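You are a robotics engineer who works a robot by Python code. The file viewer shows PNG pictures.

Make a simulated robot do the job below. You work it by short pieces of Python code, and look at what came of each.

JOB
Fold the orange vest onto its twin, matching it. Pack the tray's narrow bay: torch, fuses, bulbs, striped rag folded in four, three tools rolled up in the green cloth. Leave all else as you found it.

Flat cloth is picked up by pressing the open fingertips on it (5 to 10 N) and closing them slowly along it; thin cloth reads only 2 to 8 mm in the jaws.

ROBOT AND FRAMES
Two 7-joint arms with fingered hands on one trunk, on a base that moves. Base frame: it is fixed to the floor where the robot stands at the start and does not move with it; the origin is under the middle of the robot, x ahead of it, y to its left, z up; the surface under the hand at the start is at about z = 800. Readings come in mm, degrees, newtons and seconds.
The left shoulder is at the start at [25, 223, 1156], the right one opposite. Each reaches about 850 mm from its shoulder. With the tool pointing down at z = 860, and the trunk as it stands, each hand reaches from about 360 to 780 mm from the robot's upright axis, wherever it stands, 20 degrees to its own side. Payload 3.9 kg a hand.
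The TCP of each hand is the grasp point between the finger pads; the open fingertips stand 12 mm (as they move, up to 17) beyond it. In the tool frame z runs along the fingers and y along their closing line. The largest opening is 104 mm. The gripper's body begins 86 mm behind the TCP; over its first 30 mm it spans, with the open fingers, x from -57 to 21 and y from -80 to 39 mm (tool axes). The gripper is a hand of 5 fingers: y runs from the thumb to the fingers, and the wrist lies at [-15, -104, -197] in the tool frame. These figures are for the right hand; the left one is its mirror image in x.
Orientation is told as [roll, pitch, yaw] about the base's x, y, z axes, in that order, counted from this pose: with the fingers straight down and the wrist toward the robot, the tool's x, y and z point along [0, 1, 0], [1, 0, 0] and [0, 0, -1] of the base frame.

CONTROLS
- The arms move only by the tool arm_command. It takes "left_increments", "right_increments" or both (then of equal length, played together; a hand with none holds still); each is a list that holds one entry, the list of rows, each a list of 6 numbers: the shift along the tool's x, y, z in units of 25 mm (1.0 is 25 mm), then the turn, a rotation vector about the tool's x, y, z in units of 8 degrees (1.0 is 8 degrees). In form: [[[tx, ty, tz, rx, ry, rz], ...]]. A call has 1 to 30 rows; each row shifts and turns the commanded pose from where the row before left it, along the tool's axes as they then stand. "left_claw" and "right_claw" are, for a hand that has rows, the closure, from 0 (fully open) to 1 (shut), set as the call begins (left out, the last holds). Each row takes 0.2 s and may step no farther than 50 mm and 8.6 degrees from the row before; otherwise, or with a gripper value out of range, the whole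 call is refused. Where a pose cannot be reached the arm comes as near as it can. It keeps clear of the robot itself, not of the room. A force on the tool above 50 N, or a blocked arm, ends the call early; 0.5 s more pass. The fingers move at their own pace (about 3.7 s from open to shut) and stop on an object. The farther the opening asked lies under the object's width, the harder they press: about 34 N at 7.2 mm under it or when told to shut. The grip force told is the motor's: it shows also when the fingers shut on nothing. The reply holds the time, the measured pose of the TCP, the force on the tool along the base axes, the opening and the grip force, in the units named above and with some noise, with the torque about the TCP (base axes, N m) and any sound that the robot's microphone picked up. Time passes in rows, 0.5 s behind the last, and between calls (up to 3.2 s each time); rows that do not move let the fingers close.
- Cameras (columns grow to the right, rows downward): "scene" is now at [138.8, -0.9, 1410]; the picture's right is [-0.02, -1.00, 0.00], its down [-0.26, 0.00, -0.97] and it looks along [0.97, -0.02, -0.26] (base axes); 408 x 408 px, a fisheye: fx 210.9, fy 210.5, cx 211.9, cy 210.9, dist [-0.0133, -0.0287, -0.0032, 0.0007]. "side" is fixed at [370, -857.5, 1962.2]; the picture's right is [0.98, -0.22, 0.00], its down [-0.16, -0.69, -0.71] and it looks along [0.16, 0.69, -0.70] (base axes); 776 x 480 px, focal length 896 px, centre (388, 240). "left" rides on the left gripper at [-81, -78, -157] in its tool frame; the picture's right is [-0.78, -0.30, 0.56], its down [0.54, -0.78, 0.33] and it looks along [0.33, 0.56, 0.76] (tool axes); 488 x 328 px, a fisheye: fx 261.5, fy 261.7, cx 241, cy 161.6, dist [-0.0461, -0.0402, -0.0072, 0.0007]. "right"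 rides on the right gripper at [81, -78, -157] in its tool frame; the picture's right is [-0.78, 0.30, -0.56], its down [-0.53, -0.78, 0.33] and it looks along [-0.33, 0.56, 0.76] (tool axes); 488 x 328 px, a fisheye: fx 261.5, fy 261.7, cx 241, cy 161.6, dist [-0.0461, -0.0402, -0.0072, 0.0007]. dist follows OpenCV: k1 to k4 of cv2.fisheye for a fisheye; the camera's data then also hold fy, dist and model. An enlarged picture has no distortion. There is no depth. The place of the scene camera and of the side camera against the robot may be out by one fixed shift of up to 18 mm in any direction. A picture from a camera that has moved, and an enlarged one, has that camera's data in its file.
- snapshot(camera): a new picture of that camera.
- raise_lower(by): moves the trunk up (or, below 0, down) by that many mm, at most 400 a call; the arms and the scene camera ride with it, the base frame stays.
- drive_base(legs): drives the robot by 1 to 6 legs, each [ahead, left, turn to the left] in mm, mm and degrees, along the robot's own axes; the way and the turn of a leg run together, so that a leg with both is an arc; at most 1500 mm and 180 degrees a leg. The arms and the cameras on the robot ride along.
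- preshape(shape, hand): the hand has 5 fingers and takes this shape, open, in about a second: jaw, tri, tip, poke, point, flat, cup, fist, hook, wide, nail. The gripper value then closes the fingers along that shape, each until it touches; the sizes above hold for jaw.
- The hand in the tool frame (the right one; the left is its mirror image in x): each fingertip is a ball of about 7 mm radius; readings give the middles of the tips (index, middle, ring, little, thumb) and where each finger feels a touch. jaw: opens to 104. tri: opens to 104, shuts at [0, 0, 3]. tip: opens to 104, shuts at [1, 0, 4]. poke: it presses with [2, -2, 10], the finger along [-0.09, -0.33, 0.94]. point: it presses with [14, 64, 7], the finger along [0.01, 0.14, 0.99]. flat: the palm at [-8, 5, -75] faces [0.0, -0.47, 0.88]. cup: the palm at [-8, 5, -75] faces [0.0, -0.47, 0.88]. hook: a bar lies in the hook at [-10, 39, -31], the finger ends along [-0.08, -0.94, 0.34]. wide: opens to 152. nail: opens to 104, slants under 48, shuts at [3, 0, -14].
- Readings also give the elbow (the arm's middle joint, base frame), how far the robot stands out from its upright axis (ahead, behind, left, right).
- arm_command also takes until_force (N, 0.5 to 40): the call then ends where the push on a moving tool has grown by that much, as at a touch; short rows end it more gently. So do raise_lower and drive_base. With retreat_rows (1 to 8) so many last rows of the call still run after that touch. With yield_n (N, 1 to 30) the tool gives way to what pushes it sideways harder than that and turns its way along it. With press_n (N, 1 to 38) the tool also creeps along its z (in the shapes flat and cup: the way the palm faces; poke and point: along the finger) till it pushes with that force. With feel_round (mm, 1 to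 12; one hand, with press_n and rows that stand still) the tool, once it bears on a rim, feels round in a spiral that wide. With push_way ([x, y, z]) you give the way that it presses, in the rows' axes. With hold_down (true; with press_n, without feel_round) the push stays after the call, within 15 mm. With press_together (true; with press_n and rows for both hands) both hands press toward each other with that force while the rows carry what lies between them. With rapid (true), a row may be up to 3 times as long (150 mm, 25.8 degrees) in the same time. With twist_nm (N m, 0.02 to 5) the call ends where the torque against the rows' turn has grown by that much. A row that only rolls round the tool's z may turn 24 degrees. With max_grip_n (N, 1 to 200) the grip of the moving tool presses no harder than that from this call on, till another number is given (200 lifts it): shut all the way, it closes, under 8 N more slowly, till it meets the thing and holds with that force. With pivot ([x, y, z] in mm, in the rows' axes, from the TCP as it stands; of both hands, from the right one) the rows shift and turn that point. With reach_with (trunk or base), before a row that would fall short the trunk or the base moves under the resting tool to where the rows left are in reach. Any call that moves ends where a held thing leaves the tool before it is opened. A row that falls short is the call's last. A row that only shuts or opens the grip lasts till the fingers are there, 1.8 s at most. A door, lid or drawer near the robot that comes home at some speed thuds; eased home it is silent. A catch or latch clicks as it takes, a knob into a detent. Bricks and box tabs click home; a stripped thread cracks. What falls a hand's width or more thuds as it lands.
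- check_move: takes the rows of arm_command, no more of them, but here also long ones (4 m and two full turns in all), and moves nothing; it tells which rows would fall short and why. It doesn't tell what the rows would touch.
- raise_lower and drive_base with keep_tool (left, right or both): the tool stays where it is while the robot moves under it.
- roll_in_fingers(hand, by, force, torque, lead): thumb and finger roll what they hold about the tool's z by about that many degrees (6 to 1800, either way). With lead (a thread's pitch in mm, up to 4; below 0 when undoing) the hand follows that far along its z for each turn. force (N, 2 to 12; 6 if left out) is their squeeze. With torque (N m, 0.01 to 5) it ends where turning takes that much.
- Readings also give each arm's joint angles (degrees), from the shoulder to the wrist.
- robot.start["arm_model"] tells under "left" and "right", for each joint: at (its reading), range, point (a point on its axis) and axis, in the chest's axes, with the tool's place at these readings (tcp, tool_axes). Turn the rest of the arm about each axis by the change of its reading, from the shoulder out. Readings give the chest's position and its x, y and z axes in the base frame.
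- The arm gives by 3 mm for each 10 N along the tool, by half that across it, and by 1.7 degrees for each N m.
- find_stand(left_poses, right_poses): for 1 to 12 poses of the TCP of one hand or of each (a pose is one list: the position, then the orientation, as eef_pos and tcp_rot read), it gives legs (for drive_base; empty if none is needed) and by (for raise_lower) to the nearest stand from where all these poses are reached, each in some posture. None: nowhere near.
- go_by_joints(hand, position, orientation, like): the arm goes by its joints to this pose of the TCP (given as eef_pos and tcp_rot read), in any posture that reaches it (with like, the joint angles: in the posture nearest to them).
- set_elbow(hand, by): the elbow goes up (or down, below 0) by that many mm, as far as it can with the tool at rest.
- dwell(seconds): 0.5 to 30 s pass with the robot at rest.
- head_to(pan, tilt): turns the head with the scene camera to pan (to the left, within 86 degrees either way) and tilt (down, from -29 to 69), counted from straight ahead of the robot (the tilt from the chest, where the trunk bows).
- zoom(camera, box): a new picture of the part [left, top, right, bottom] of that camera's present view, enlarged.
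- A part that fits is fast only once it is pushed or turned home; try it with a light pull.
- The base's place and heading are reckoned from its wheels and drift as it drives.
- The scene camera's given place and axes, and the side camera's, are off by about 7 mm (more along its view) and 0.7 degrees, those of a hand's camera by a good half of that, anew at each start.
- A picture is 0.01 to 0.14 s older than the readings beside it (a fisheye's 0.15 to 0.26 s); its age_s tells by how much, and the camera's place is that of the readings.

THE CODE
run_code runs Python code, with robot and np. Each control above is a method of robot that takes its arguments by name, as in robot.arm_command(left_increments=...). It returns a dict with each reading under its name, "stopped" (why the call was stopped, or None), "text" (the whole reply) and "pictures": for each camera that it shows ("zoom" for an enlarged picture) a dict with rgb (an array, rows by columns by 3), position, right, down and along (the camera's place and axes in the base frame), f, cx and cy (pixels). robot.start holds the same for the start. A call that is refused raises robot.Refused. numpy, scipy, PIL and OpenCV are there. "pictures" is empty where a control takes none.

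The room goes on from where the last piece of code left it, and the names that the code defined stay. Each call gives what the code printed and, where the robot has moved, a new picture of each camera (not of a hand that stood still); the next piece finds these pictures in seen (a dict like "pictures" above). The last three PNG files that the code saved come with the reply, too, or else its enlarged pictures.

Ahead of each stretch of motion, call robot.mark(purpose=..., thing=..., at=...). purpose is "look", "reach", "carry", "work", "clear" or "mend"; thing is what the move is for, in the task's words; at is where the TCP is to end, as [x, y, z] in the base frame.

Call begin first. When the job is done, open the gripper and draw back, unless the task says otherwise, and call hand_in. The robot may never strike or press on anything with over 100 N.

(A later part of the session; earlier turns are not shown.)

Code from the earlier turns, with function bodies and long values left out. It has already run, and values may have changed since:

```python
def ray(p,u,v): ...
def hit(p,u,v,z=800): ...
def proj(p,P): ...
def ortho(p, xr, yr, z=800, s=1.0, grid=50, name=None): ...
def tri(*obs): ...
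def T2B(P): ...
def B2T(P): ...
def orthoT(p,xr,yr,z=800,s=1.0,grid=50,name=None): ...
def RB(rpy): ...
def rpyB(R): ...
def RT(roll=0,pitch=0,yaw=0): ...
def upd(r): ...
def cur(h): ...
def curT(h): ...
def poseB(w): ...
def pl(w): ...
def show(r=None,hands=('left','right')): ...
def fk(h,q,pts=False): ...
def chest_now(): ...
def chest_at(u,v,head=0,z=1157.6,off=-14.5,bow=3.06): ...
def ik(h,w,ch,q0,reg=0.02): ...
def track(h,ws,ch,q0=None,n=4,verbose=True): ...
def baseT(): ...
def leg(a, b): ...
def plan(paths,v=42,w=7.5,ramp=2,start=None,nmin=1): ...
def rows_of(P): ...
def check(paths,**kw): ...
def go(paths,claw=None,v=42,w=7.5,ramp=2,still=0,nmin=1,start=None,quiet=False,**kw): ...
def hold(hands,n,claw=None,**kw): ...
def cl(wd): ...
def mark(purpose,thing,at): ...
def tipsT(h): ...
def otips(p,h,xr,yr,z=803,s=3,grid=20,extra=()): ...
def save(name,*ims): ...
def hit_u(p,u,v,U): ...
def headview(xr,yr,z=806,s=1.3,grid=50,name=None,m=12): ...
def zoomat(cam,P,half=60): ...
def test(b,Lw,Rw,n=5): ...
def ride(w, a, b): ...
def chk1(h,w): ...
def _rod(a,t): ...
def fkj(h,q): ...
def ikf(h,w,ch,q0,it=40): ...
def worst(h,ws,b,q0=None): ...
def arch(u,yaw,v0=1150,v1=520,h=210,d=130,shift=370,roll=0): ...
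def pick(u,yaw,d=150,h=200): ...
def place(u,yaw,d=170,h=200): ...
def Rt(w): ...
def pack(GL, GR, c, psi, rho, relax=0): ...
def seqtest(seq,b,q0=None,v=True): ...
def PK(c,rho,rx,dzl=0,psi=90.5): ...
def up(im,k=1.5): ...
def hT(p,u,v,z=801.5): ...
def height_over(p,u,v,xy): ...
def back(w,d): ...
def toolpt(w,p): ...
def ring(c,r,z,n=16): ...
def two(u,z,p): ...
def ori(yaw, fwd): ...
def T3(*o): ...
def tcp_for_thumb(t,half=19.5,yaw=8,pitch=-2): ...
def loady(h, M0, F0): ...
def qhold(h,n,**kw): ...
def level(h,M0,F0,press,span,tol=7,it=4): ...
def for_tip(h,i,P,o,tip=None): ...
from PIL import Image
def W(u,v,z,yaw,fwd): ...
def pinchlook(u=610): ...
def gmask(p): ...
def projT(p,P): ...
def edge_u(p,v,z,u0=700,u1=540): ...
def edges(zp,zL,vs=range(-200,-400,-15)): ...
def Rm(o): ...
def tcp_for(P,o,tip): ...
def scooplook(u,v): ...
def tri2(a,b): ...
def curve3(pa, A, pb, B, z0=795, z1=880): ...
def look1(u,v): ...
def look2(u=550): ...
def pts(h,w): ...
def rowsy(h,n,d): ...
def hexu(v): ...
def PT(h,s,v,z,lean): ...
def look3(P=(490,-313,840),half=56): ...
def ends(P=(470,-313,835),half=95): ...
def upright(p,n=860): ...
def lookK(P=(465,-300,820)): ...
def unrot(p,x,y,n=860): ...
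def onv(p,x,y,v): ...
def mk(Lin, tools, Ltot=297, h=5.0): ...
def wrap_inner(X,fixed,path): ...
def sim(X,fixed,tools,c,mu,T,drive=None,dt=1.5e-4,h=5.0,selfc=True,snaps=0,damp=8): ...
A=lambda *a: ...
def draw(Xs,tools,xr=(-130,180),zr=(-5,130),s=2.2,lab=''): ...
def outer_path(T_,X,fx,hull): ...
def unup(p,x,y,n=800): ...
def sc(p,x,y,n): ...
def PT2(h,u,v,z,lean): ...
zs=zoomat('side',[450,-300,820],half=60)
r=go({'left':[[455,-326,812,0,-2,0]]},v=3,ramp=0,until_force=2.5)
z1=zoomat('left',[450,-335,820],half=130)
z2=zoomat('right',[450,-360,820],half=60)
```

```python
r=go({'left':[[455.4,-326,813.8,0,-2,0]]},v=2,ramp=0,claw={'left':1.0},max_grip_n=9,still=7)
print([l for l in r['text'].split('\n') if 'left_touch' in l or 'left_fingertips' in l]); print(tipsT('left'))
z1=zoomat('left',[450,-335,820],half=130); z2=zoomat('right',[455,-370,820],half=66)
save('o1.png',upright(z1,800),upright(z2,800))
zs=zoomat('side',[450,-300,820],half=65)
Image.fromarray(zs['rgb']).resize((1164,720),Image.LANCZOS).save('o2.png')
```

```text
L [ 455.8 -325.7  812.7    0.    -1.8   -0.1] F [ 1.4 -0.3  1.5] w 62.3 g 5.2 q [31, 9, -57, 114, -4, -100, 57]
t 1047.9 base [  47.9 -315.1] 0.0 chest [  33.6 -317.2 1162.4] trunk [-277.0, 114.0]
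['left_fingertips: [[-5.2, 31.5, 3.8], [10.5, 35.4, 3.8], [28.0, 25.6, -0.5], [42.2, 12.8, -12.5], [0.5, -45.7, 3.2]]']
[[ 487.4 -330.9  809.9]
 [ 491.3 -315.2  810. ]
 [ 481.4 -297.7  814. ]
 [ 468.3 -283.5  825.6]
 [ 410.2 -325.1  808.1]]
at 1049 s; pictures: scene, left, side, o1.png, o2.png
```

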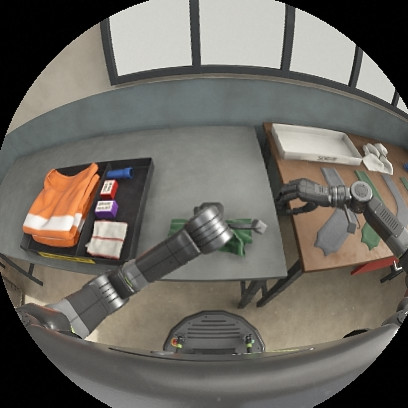

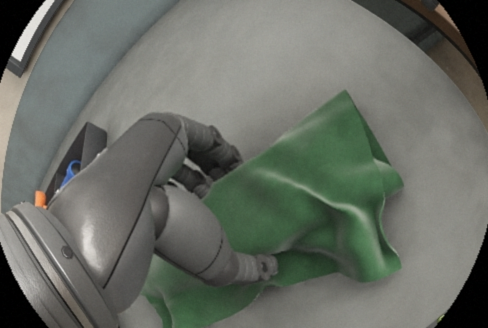

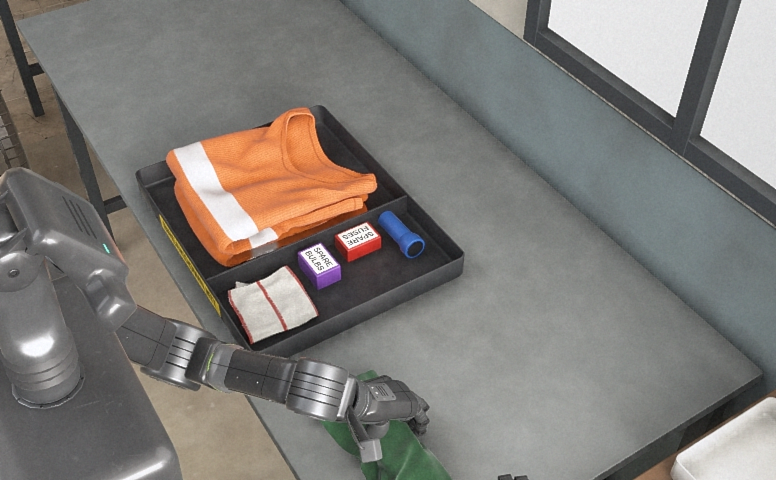

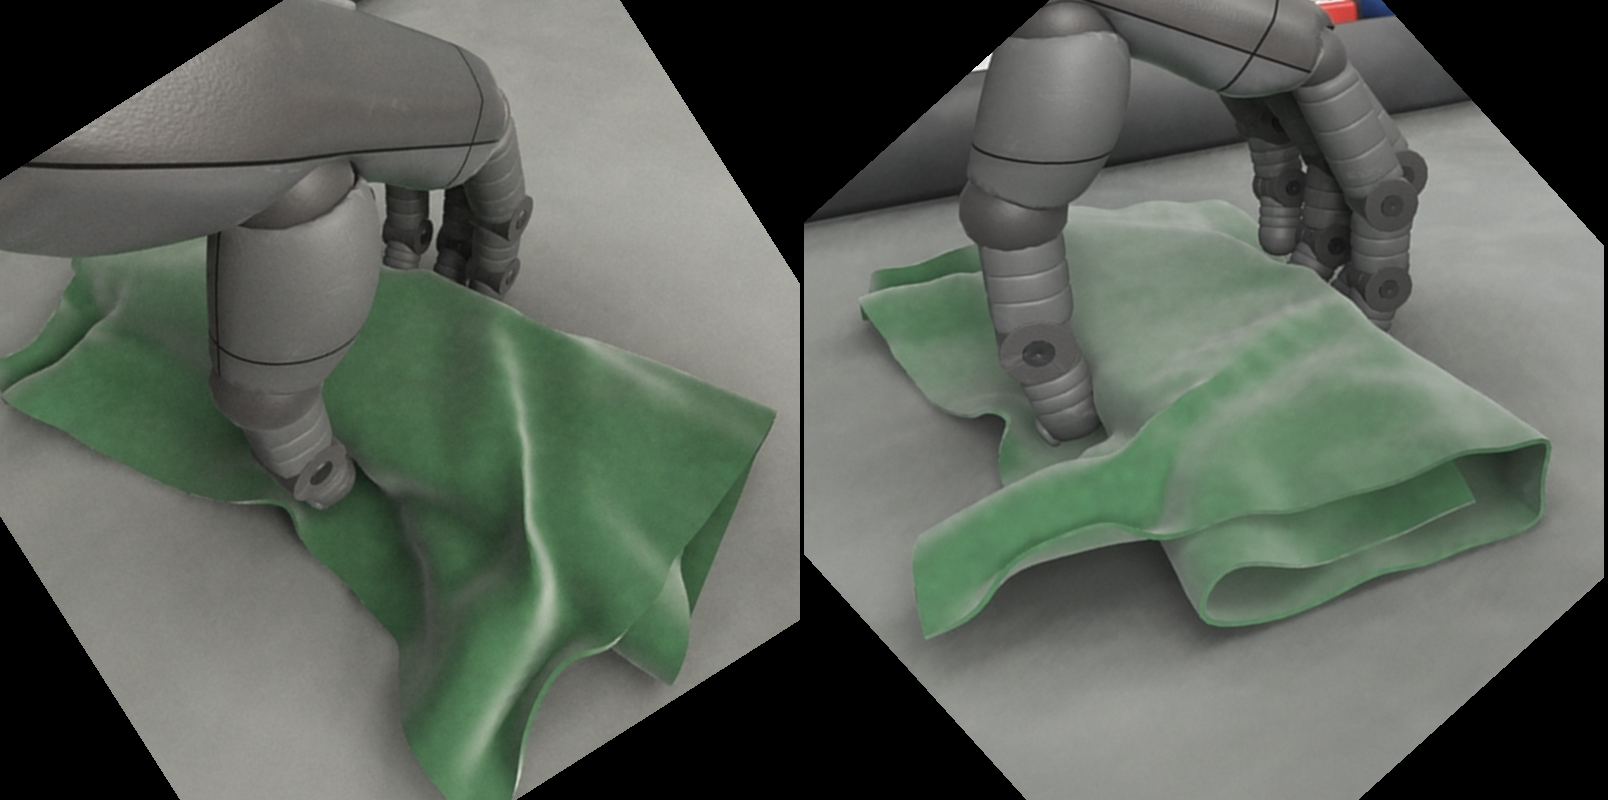

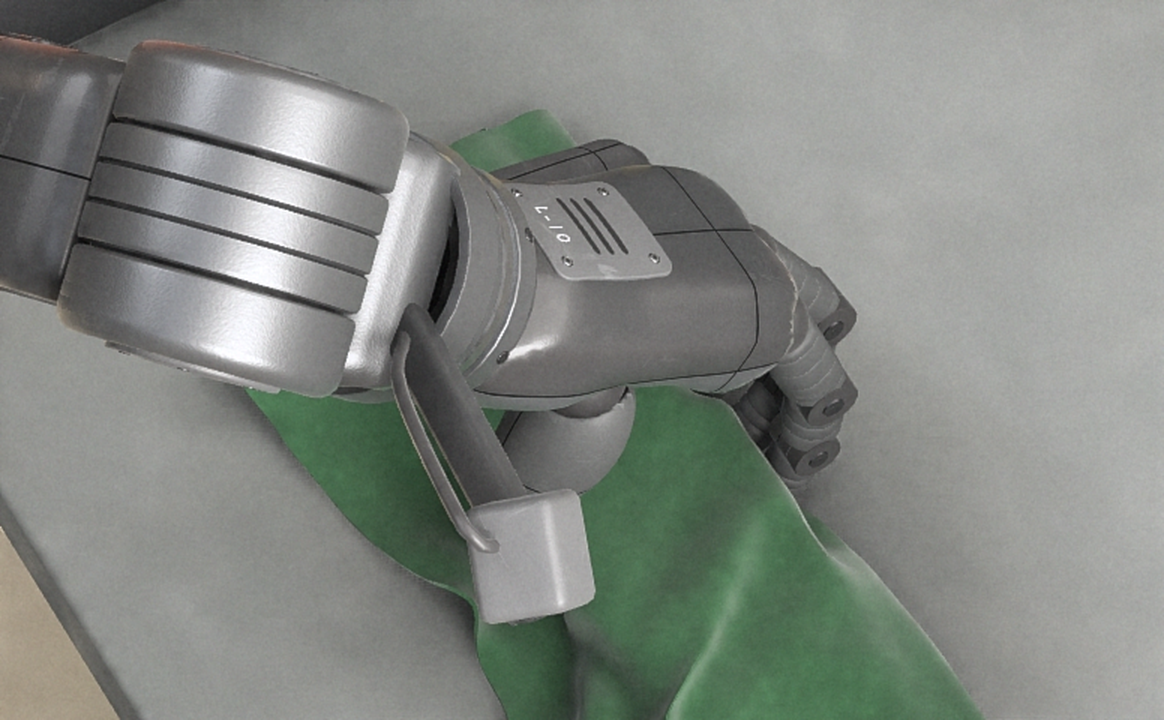

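```python
mark('carry','rolled-up tools',[456,-326,830])
r=hold(['left'],4,claw={'left':1.0},max_grip_n=15)
print([l for l in r['text'].split('\n') if 'left_touch' in l or 'left_fingertips' in l or 'mean' in l or 'moment' in l])
r=go({'left':[[456,-326,826,0,-2,0]]},v=3,ramp=0,still=3)
print([l for l in r['text'].split('\n') if 'left_touch' in l or 'left_fingertips' in l or 'left_mean' in l or 'left_moment' in l])
z1=zoomat('left',[450,-335,825],half=130); z2=zoomat('right',[452,-370,825],half=66)
save('o1.png',upright(z1,800),upright(z2,800))
zs=zoomat('side',[450,-300,820],half=65)
Image.fromarray(zs['rgb']).resize((1164,720),Image.LANCZOS).save('o2.png')
```

```text
L [ 455.4 -326.   814.7   -0.1   -2.1   -0.1] F [-0.5 -0.3  5.6] w 58.2 g 15.5 q [31, 9, -57, 114, -4, -100, 57]
t 1049.4 base [  47.9 -315.1] 0.0 chest [  32.9 -317.1 1162.5] trunk [-277.0, 114.0]
['left_mean force: [-0.48, -0.1, 3.58]', 'left_moment: [0.07, 0.04, 0.02]', 'left_fingertips: [[-5.9, 31.9, 4.2], [11.0, 34.8, 3.9], [27.6, 25.8, -0.8], [41.7, 28.0, -12.3], [0.6, -43.0, 3.1]]', 'right_mean force: [0.66, 0.75, 0.23]', 'right_moment: [-0.07, 0.02, 0.09]']
L [ 456.5 -326.3  823.     0.    -1.5    0. ] F [ 0.4 -0.3 -2.5] w 58.4 g 15.1 q [32, 8, -56, 114, -3, -102, 56]
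t 1051.0 base [  47.9 -315.1] 0.0 chest [  33.9 -317.2 1162.4] trunk [-277.0, 114.0]
['left_mean force: [0.48, -0.05, -2.39]', 'left_moment: [0.01, 0.2, 0.01]', 'left_fingertips: [[-6.5, 33.5, 4.0], [11.0, 34.8, 3.9], [27.0, 23.9, 0.4], [41.7, 28.0, -12.3], [0.6, -43.0, 3.1]]', 'left_touch: [[-5.8, 27.8, 1.5], -, -, -, -]']
at 1051 s; pictures: scene, left, side, o1.png, o2.png
```

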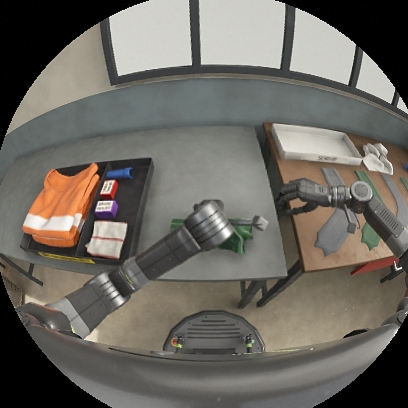

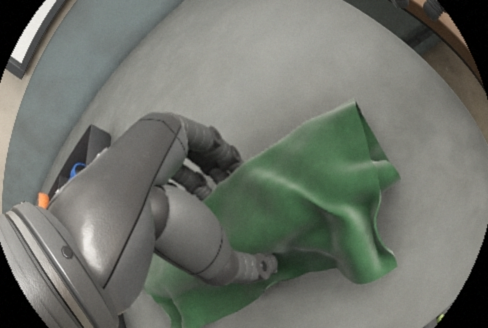

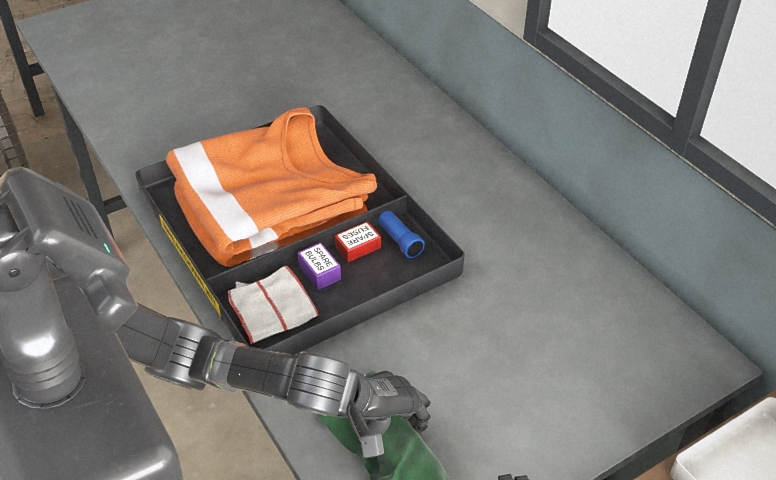

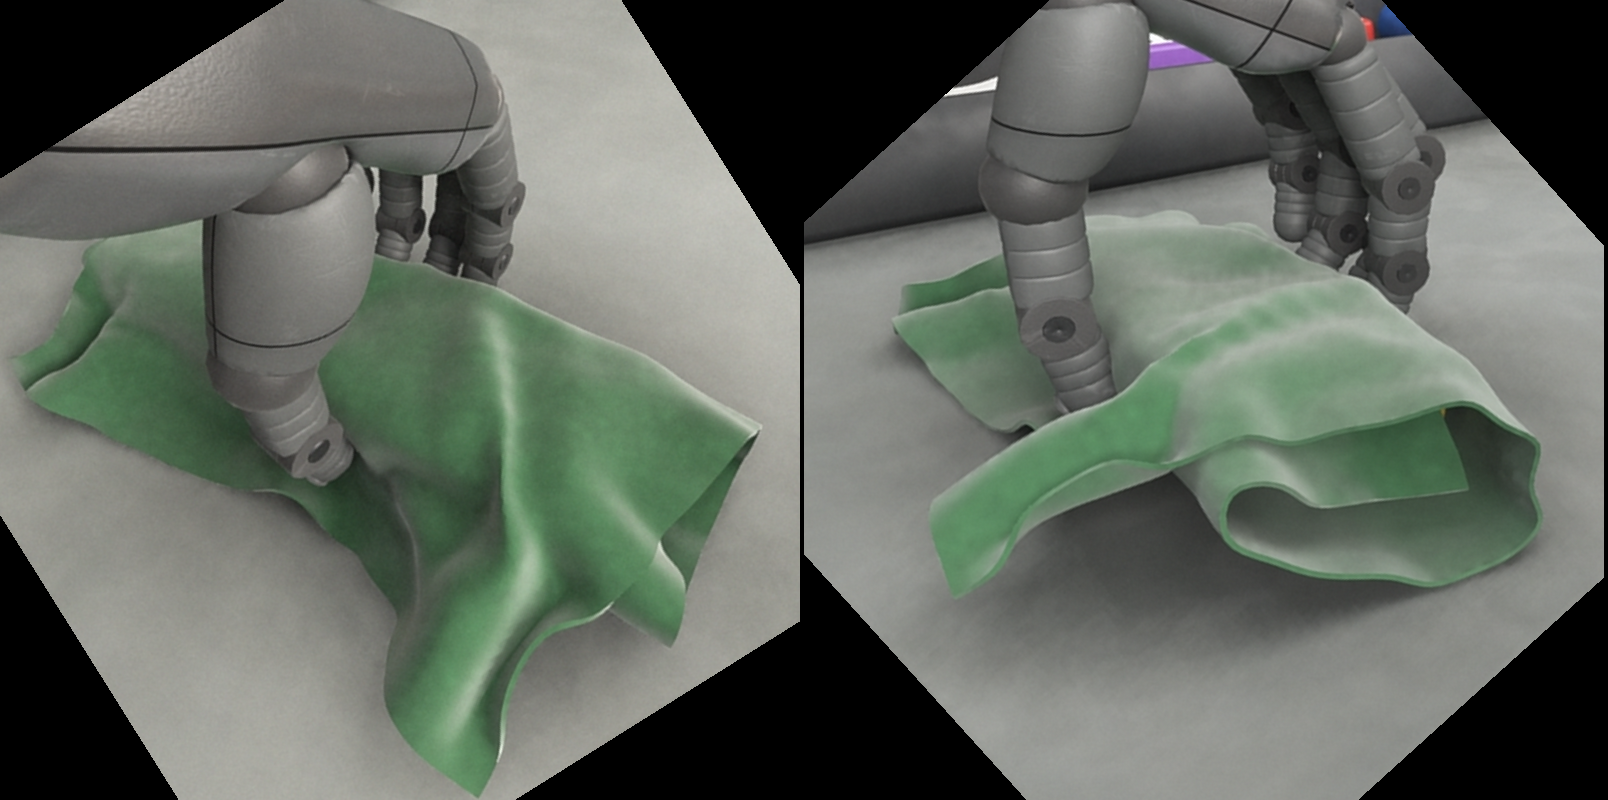

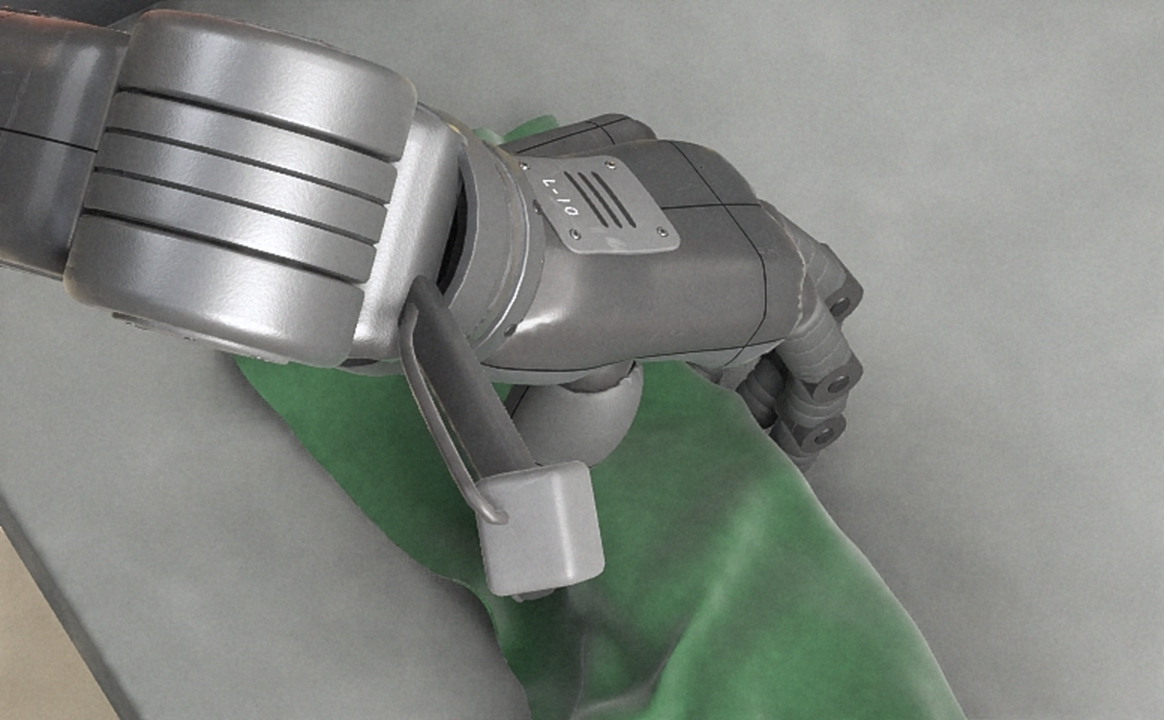

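```python
r=go({'left':[[456,-326,837,0,-2,0]]},v=3,ramp=0,still=3)
print([l for l in r['text'].split('\n') if 'left_touch' in l or 'left_fingertips' in l or 'left_mean' in l or 'left_moment' in l])
z1=zoomat('left',[450,-320,830],half=160); z2=zoomat('right',[452,-350,825],half=66)
save('o1.png',upright(z1,800),upright(z2,800))
zp=zoomat('scene',[450,-310,825],half=50)
Image.fromarray(zp['rgb']).resize((900,900),Image.LANCZOS).save('o2.png')
```

```text
L [ 455.5 -325.3  837.6    0.1   -2.1    0.4] F [ 0.4 -0.  -2.6] w 58.4 g 14.8 q [33, 8, -56, 116, -4, -104, 56]
t 1052.7 base [  47.9 -315.1] 0.0 chest [  33.9 -317.2 1162.4] trunk [-277.0, 114.0]
['left_mean force: [0.45, 0.16, -2.62]', 'left_moment: [-0.06, 0.19, -0.03]', 'left_fingertips: [[-6.5, 33.5, 4.0], [10.8, 34.9, 3.8], [27.3, 23.8, -0.6], [41.7, 28.0, -12.3], [1.5, -43.1, 2.7]]', 'left_touch: [[-5.4, 27.4, 2.2], -, -, -, -]']
at 1053 s; pictures: scene, left, side, o1.png, o2.png
```

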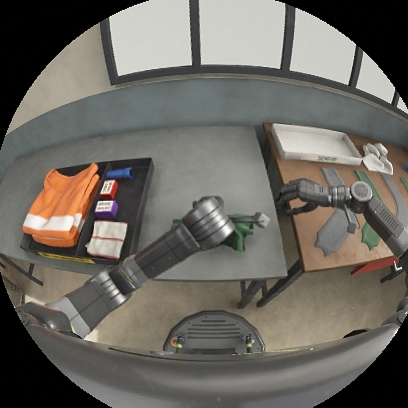

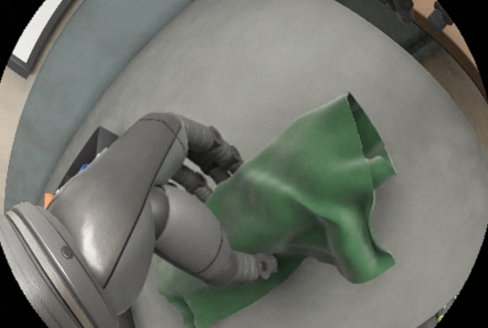

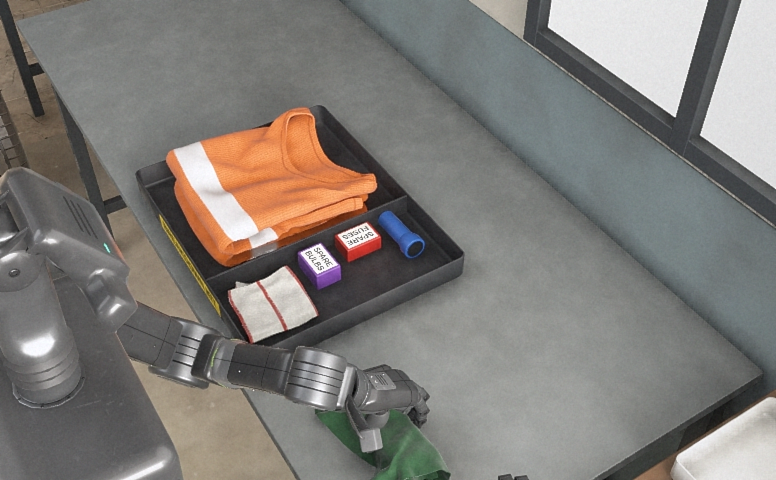

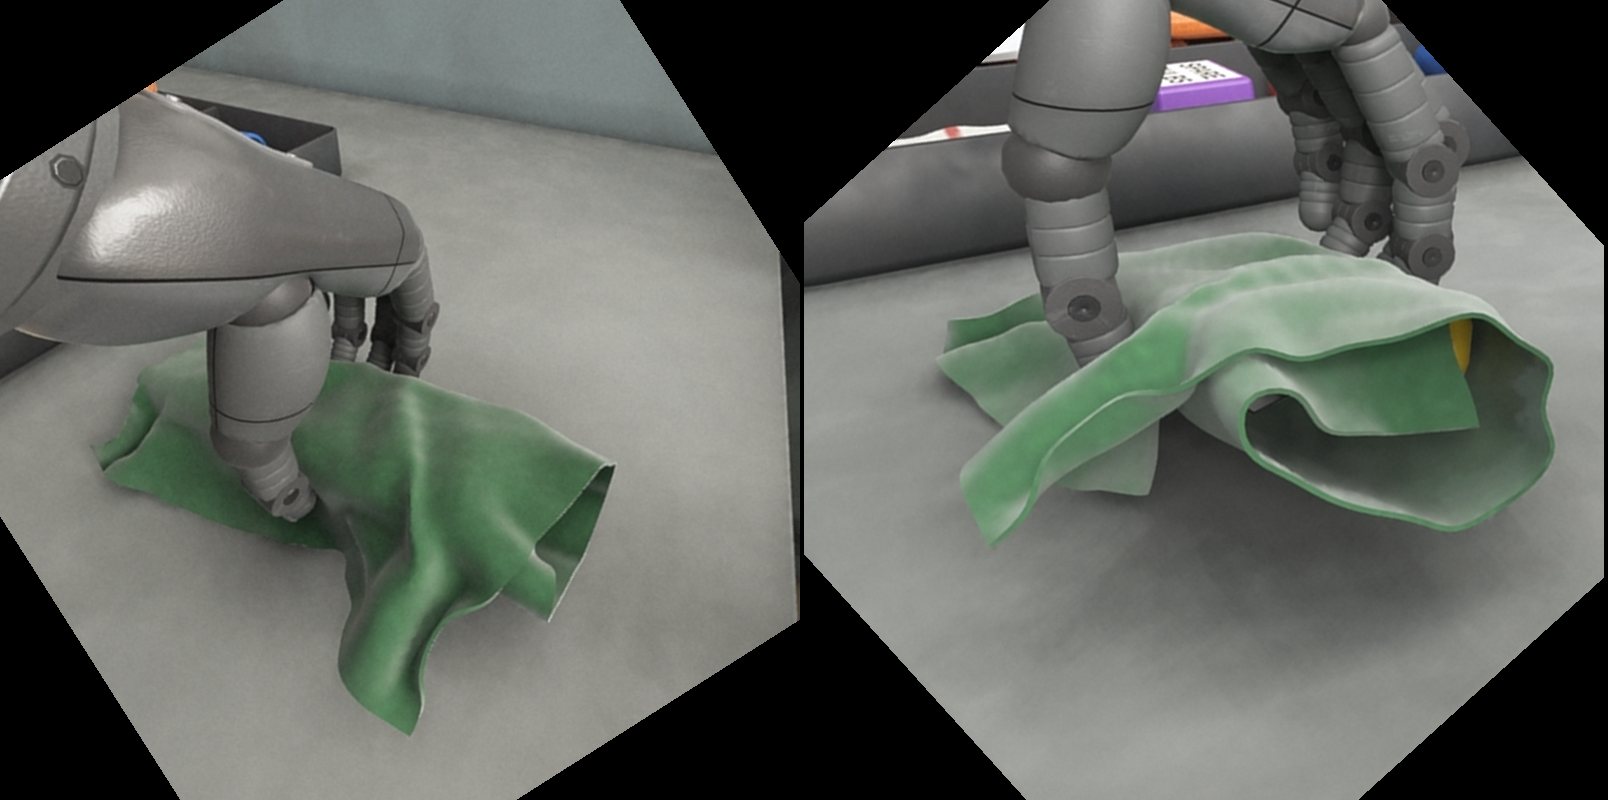

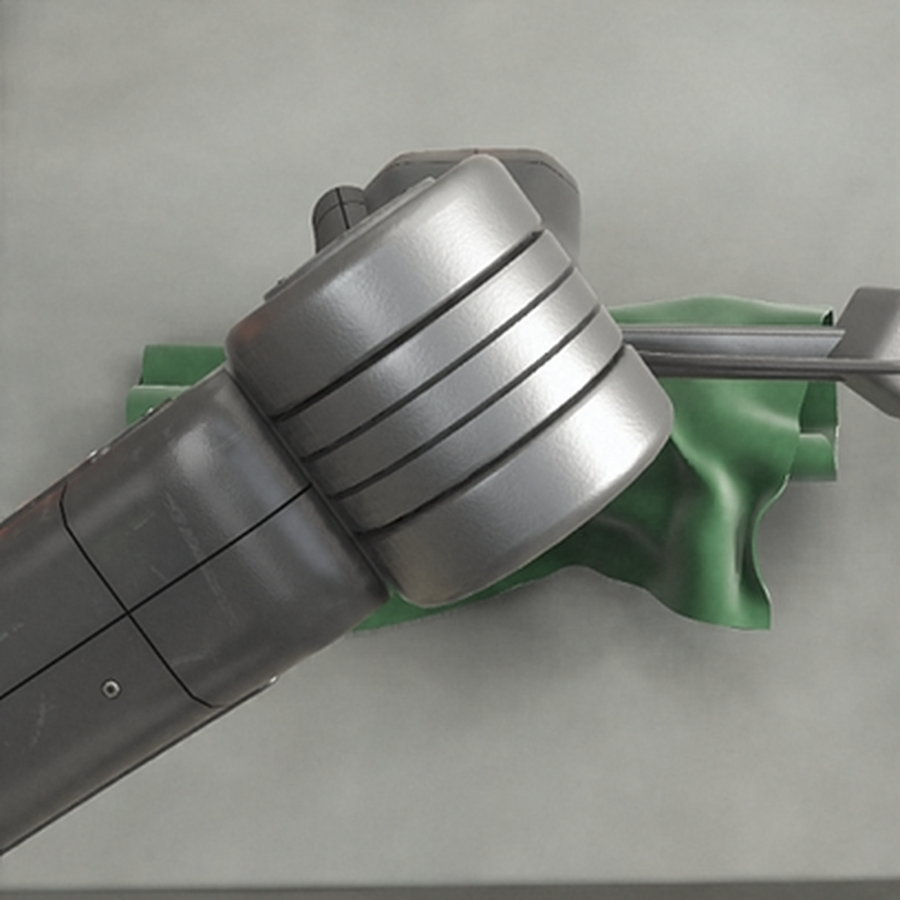

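```python
z2=zoomat('right',[452,-370,825],half=66)
z3=zoomat('right',[430,-230,815],half=28)
save('o1.png',upright(z2,800),upright(z3,800))
zp=zoomat('scene',[450,-200,815],half=20)
zs=zoomat('side',[420,-230,815],half=45)
save('o2.png',np.array(Image.fromarray(zp['rgb']).resize((720,720),Image.LANCZOS)),np.array(Image.fromarray(zs['rgb']).resize((1164,720),Image.LANCZOS)))
r=upd(robot.dwell(seconds=1.0)); print([l for l in r['text'].split('\n') if l.startswith('left') and ('force' in l or 'moment' in l or 'width' in l)])
```

```text
['left_wrist_force: [0.6, 0.1, -2.7]', 'left_mean force: [0.39, 0.17, -2.66]', 'left_moment: [-0.05, 0.21, -0.03]', 'left_gripper_width: 58.4', 'left_grip_force: 15.3']
at 1054 s; pictures: scene, side, o1.png, o2.png
```

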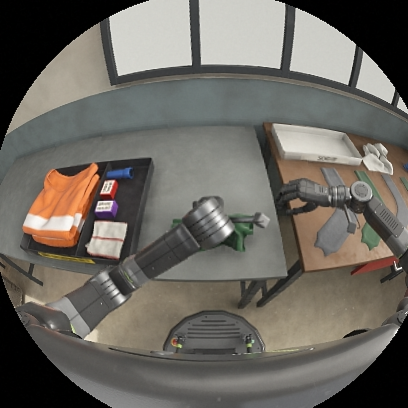

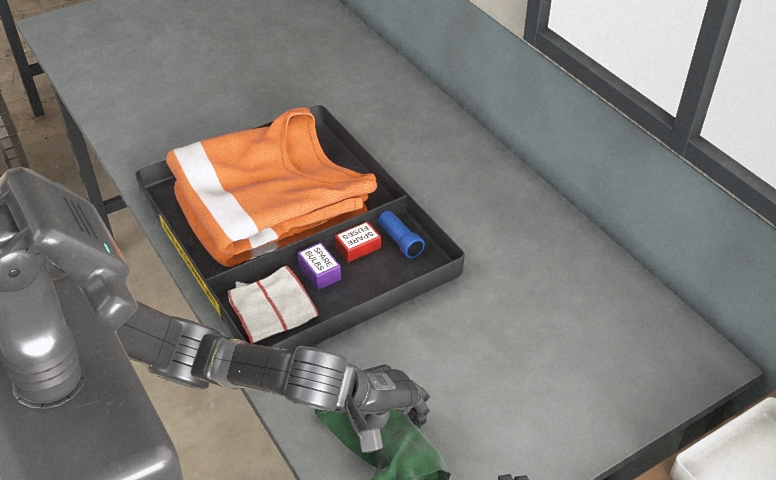

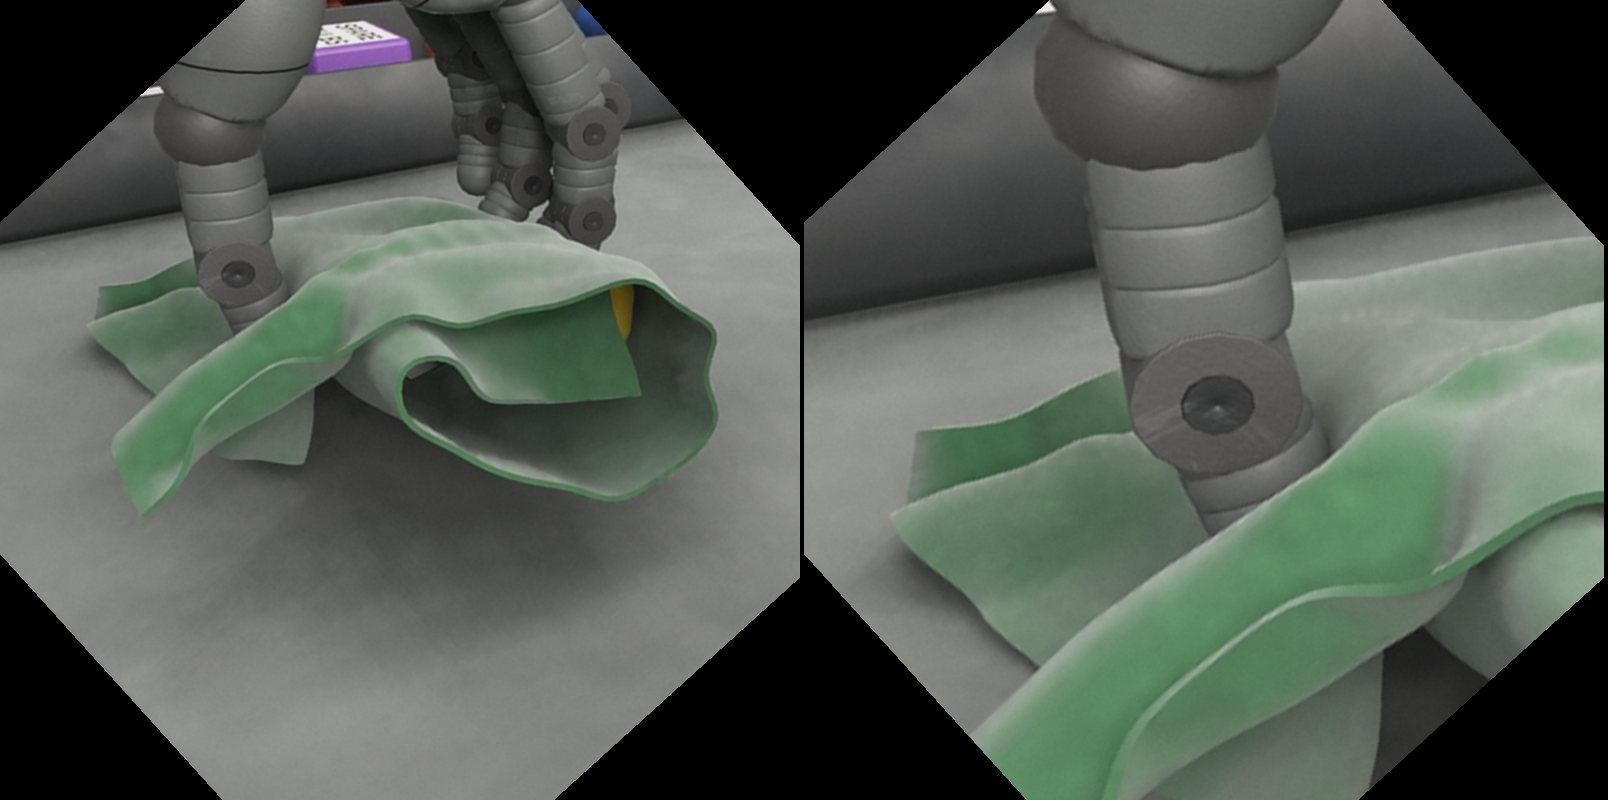

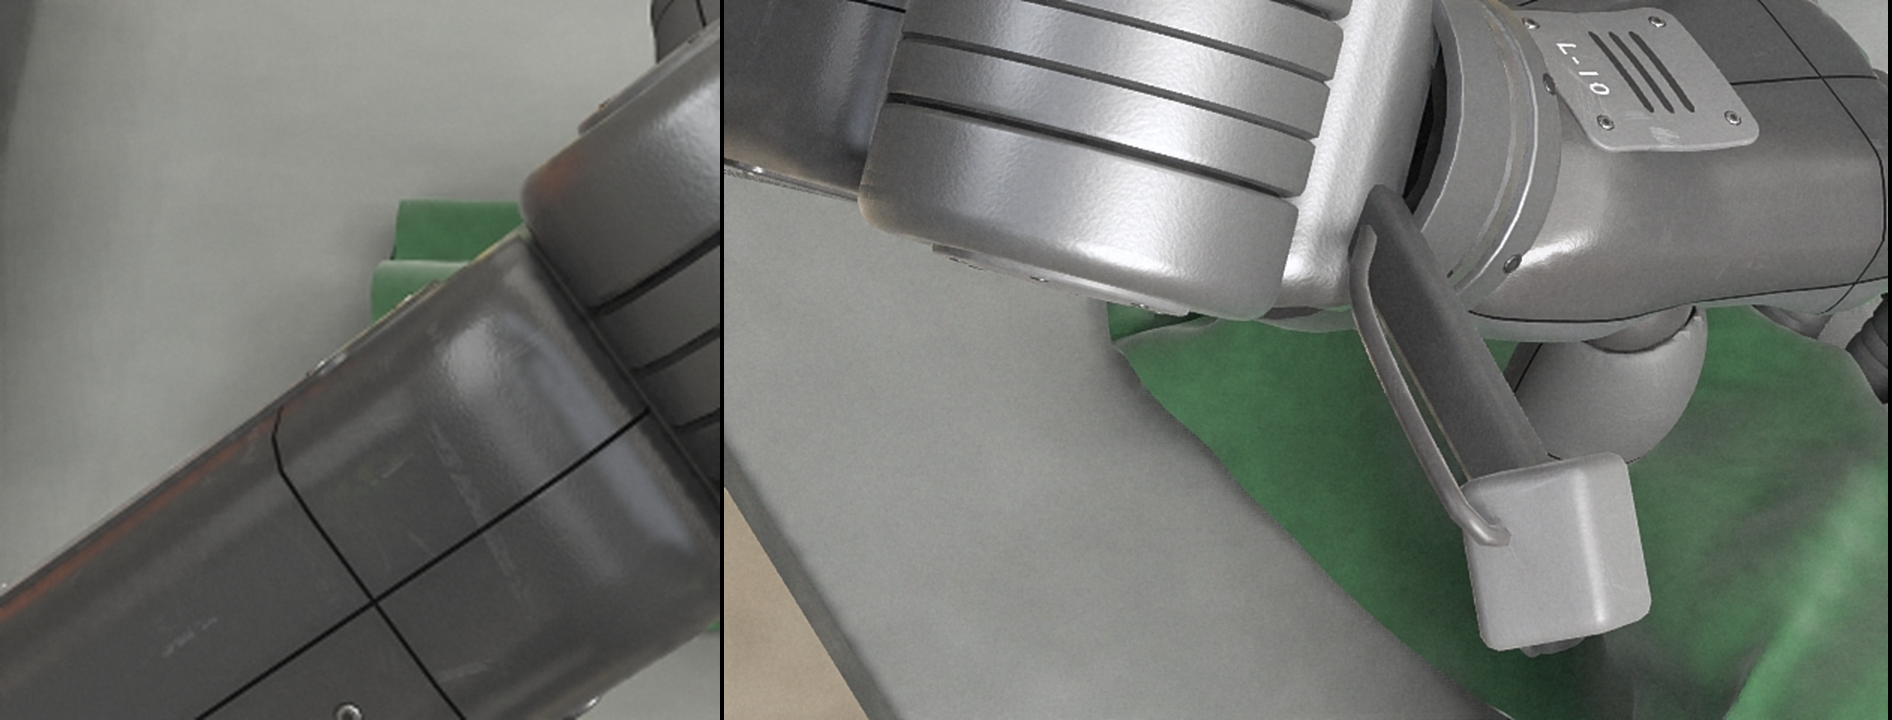

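```python
pA=robot.snapshot(camera='left')['pictures']['left']
r=go({'left':[[456,-326,842,8,-2,0]]},v=3,w=2.5,ramp=0,still=3)
print([l for l in r['text'].split('\n') if 'left_touch' in l or 'left_fingertips' in l or 'left_mean' in l or 'left_moment' in l])
pB=robot.snapshot(camera='left')['pictures']['left']
save('o1.png',up(pA['rgb'],1.7),up(pB['rgb'],1.7))
z2=zoomat('right',[452,-370,825],half=66)
zp=zoomat('scene',[450,-310,825],half=50)
save('o2.png',upright(z2,800),np.array(Image.fromarray(zp['rgb']).resize((800,800),Image.LANCZOS)))
```

```text
L [ 456.3 -325.8  842.5    8.1   -2.1   -0.1] F [ 0.6  0.1 -2. ] w 58.9 g 15.3 q [36, 5, -59, 112, -6, -110, 53]
t 1055.4 base [  47.9 -315.1] 0.0 chest [  34.  -317.4 1162.4] trunk [-277.0, 114.0]
['left_mean force: [0.46, 0.31, -2.25]', 'left_moment: [-0.06, 0.24, -0.04]', 'left_fingertips: [[-6.5, 33.5, 4.0], [10.8, 34.9, 3.8], [26.5, 25.1, -0.2], [41.7, 28.0, -12.3], [1.5, -43.1, 2.7]]', 'left_touch: [[-5.4, 27.2, 1.1], -, -, -, -]']
at 1056 s; pictures: scene, left, side, o1.png, o2.png
```

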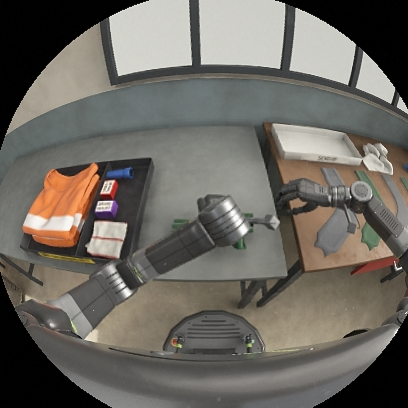

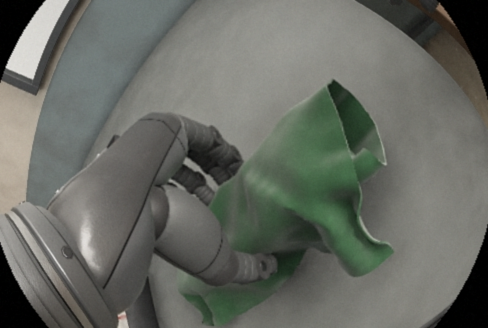

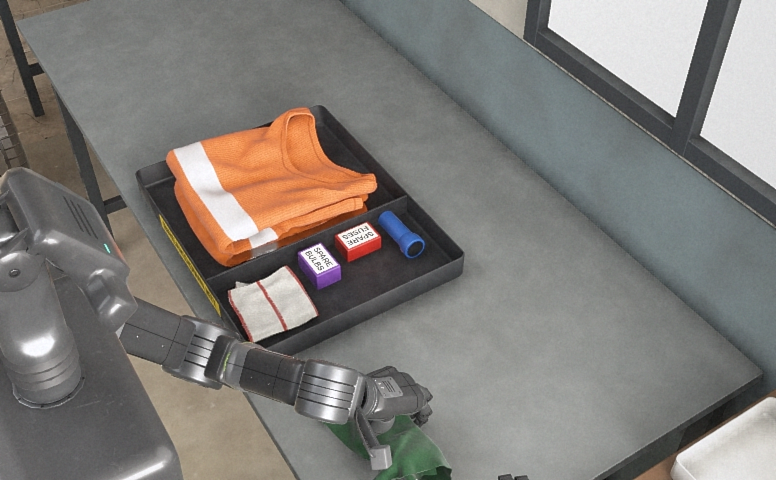

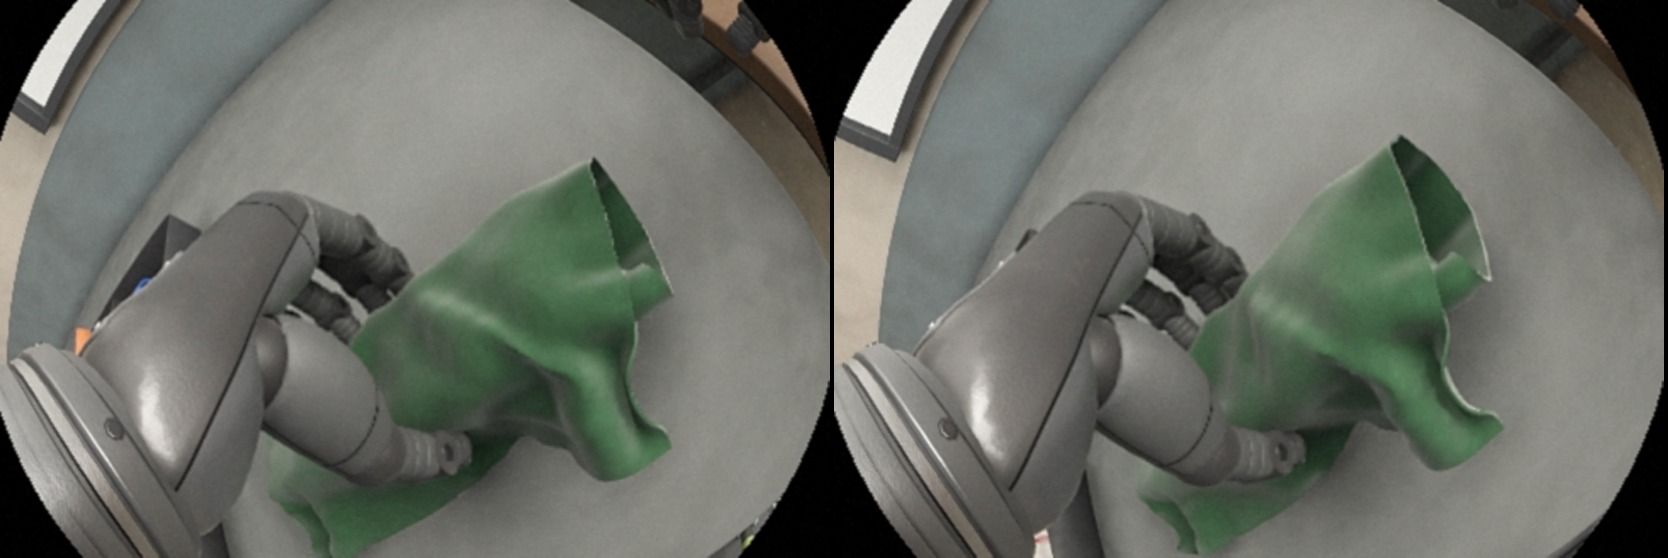

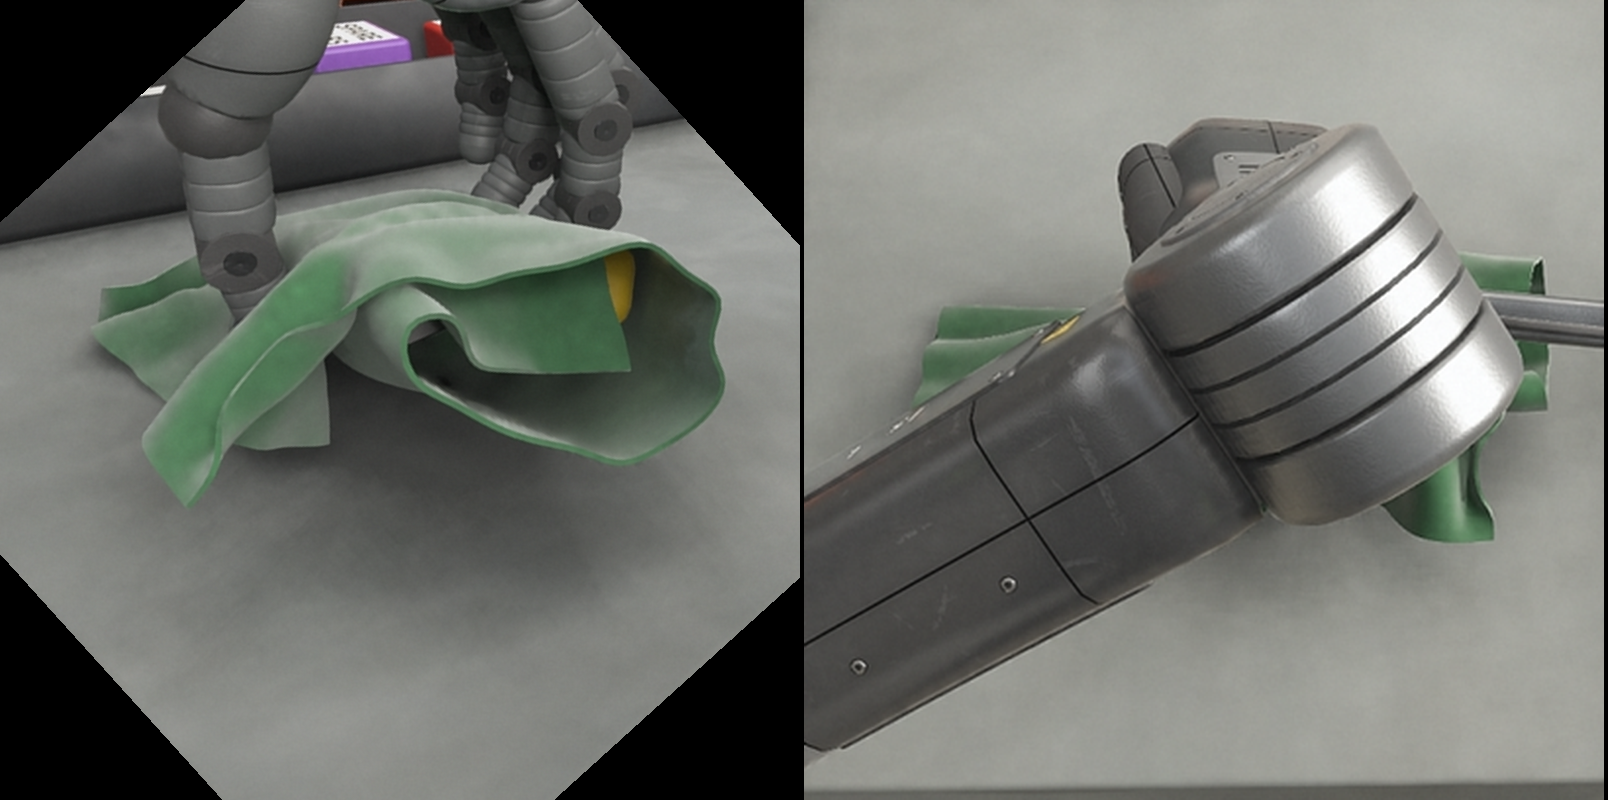

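```python
mark('reach','rolled-up tools, steady the raised end',[455,-490,890])
r=upd(robot.preshape(shape='flat',hand='right'))
print([l for l in r['text'].split('\n') if l.startswith('right_') or 'left_mean' in l or 'left_gripper' in l])
print(tipsT('right'))
```

```text
['left_gripper_width: 58.9', 'right_eef_pos: [632.2, -342.8, 868.6]', 'right_tcp_rot: [0.2, -32.0, 90.1]', 'right_wrist_force: [0.7, 0.7, 0.3]', 'right_moment: [-0.08, 0.03, 0.11]', 'right_gripper_width: 95.9', 'right_grip_force: 0.1', 'right_shape: flat', 'right_fingertips: [[10.5, 92.1, -20.9], [-10.5, 103.3, -16.0], [-31.8, 93.4, -18.4], [-54.6, 68.3, -30.0], [45.4, 51.1, -44.7]]', 'right_joint angles: [33.7, 63.2, -45.4, 97.1, 133.9, -46.5, -80.2]', 'right_elbow: [420.0, -729.0, 1031.0]']
[[ 502.  -458.8  935.2]
 [ 525.8 -453.9  936.9]
 [ 542.9 -469.8  933.6]
 [ 556.  -503.   930.1]
 [ 454.  -492.8  933.7]]
at 1056 s; pictures: scene, right, side
```

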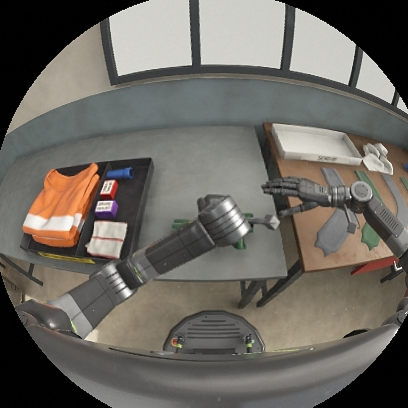

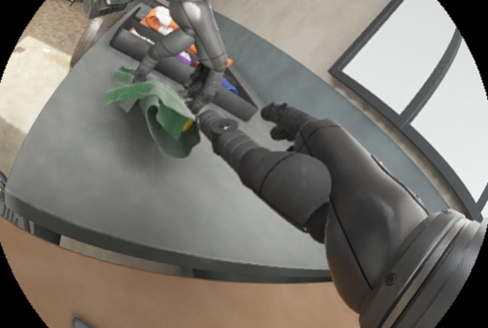

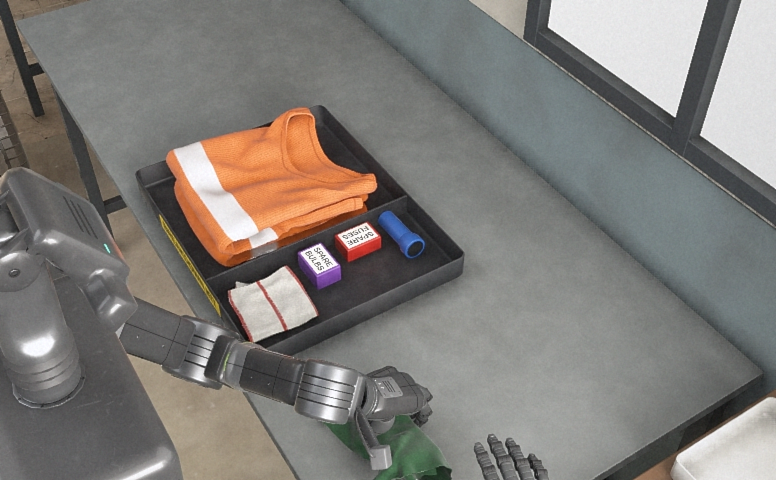

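```python
MID=[-10.5,103.3,-16.0]
def RF(u,v,z,yaw,pitch=-8): return [float(x) for x in tcp_for([u,v,z],[0,pitch,yaw],MID)]
paths={'right':[RF(490,-425,922,80,-20),RF(458,-382,900,90,-9),RF(455,-376,888,90,-8)],
       'left':[[456,-326,842.5,5,-2,0],[456,-326,842.5,1,-2,0],[456,-326,842.5,0,-2,0]]}
print(paths['right'][-1],pts('right',paths['right'][-1]),pts('left',paths['left'][-1]))
c_=check(paths,v=14,w=4)
if 'every row' in c_['text']:
    r=go(paths,v=14,w=4,still=1)
    print(tipsT('right'))
    z1=zoomat('left',[455,-370,860],half=120); z2=zoomat('right',[455,-380,860],half=110)
    save('o1.png',upright(z1,800),upright(z2,800))
    zs=zoomat('side',[450,-340,850],half=65)
    Image.fromarray(zs['rgb']).resize((1164,720),Image.LANCZOS).save('o2.png')
```

```text
[444.5, -476.06792188564316, 857.7791295709601, 0.0, -8.0, 90.0] {'cam': [364, -575, 1002], 'wrist': [460, -606, 1038], 'thumb': [444, -545, 914], 'knuck': [434, -446, 933], 'little': [494, -450, 922]} {'cam': [373, -407, 997], 'wrist': [345, -311, 1036], 'thumb': [394, -326, 905], 'knuck': [494, -336, 914], 'little': [489, -276, 904]}
11 rows; every row is in reach
left fingertips at the last pose, as now bent (base frame): [[569.0, -160.0, 839.0], [566.0, -144.0, 839.0], [550.0, -132.0, 843.0], [549.0, -117.0, 855.0], [495.0, -178.0, 838.0]]
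right fingertips at the last pose, as now bent (base frame): [[533.0, -229.0, 891.0], [549.0, -212.0, 888.0], [573.0, -215.0, 890.0], [602.0, -231.0, 898.0], [513.0, -280.0, 910.0]]
R [ 443.6 -474.7  858.4    0.    -7.8   89.9] F [ 0.1 -0.   0.3] w 95.9 g 0.1 q [52, 56, -60, 107, 103, -62, -54]
L [ 456.3 -326.4  842.4   -0.1   -1.8    0.1] F [ 0.5 -0.2 -1.5] w 58.7 g 15.6 q [33, 8, -55, 116, -2, -105, 55]
t 1059.8 base [  47.9 -315.1] 0.0 chest [  34.  -316.8 1162.4] trunk [-277.0, 114.0]
[[ 431.9 -382.4  896.8]
 [ 454.  -372.2  891.2]
 [ 476.1 -380.7  895.2]
 [ 498.3 -405.8  904.5]
 [ 403.5 -425.2  913. ]]
at 1060 s; pictures: scene, right, left, side, o1.png, o2.png
```

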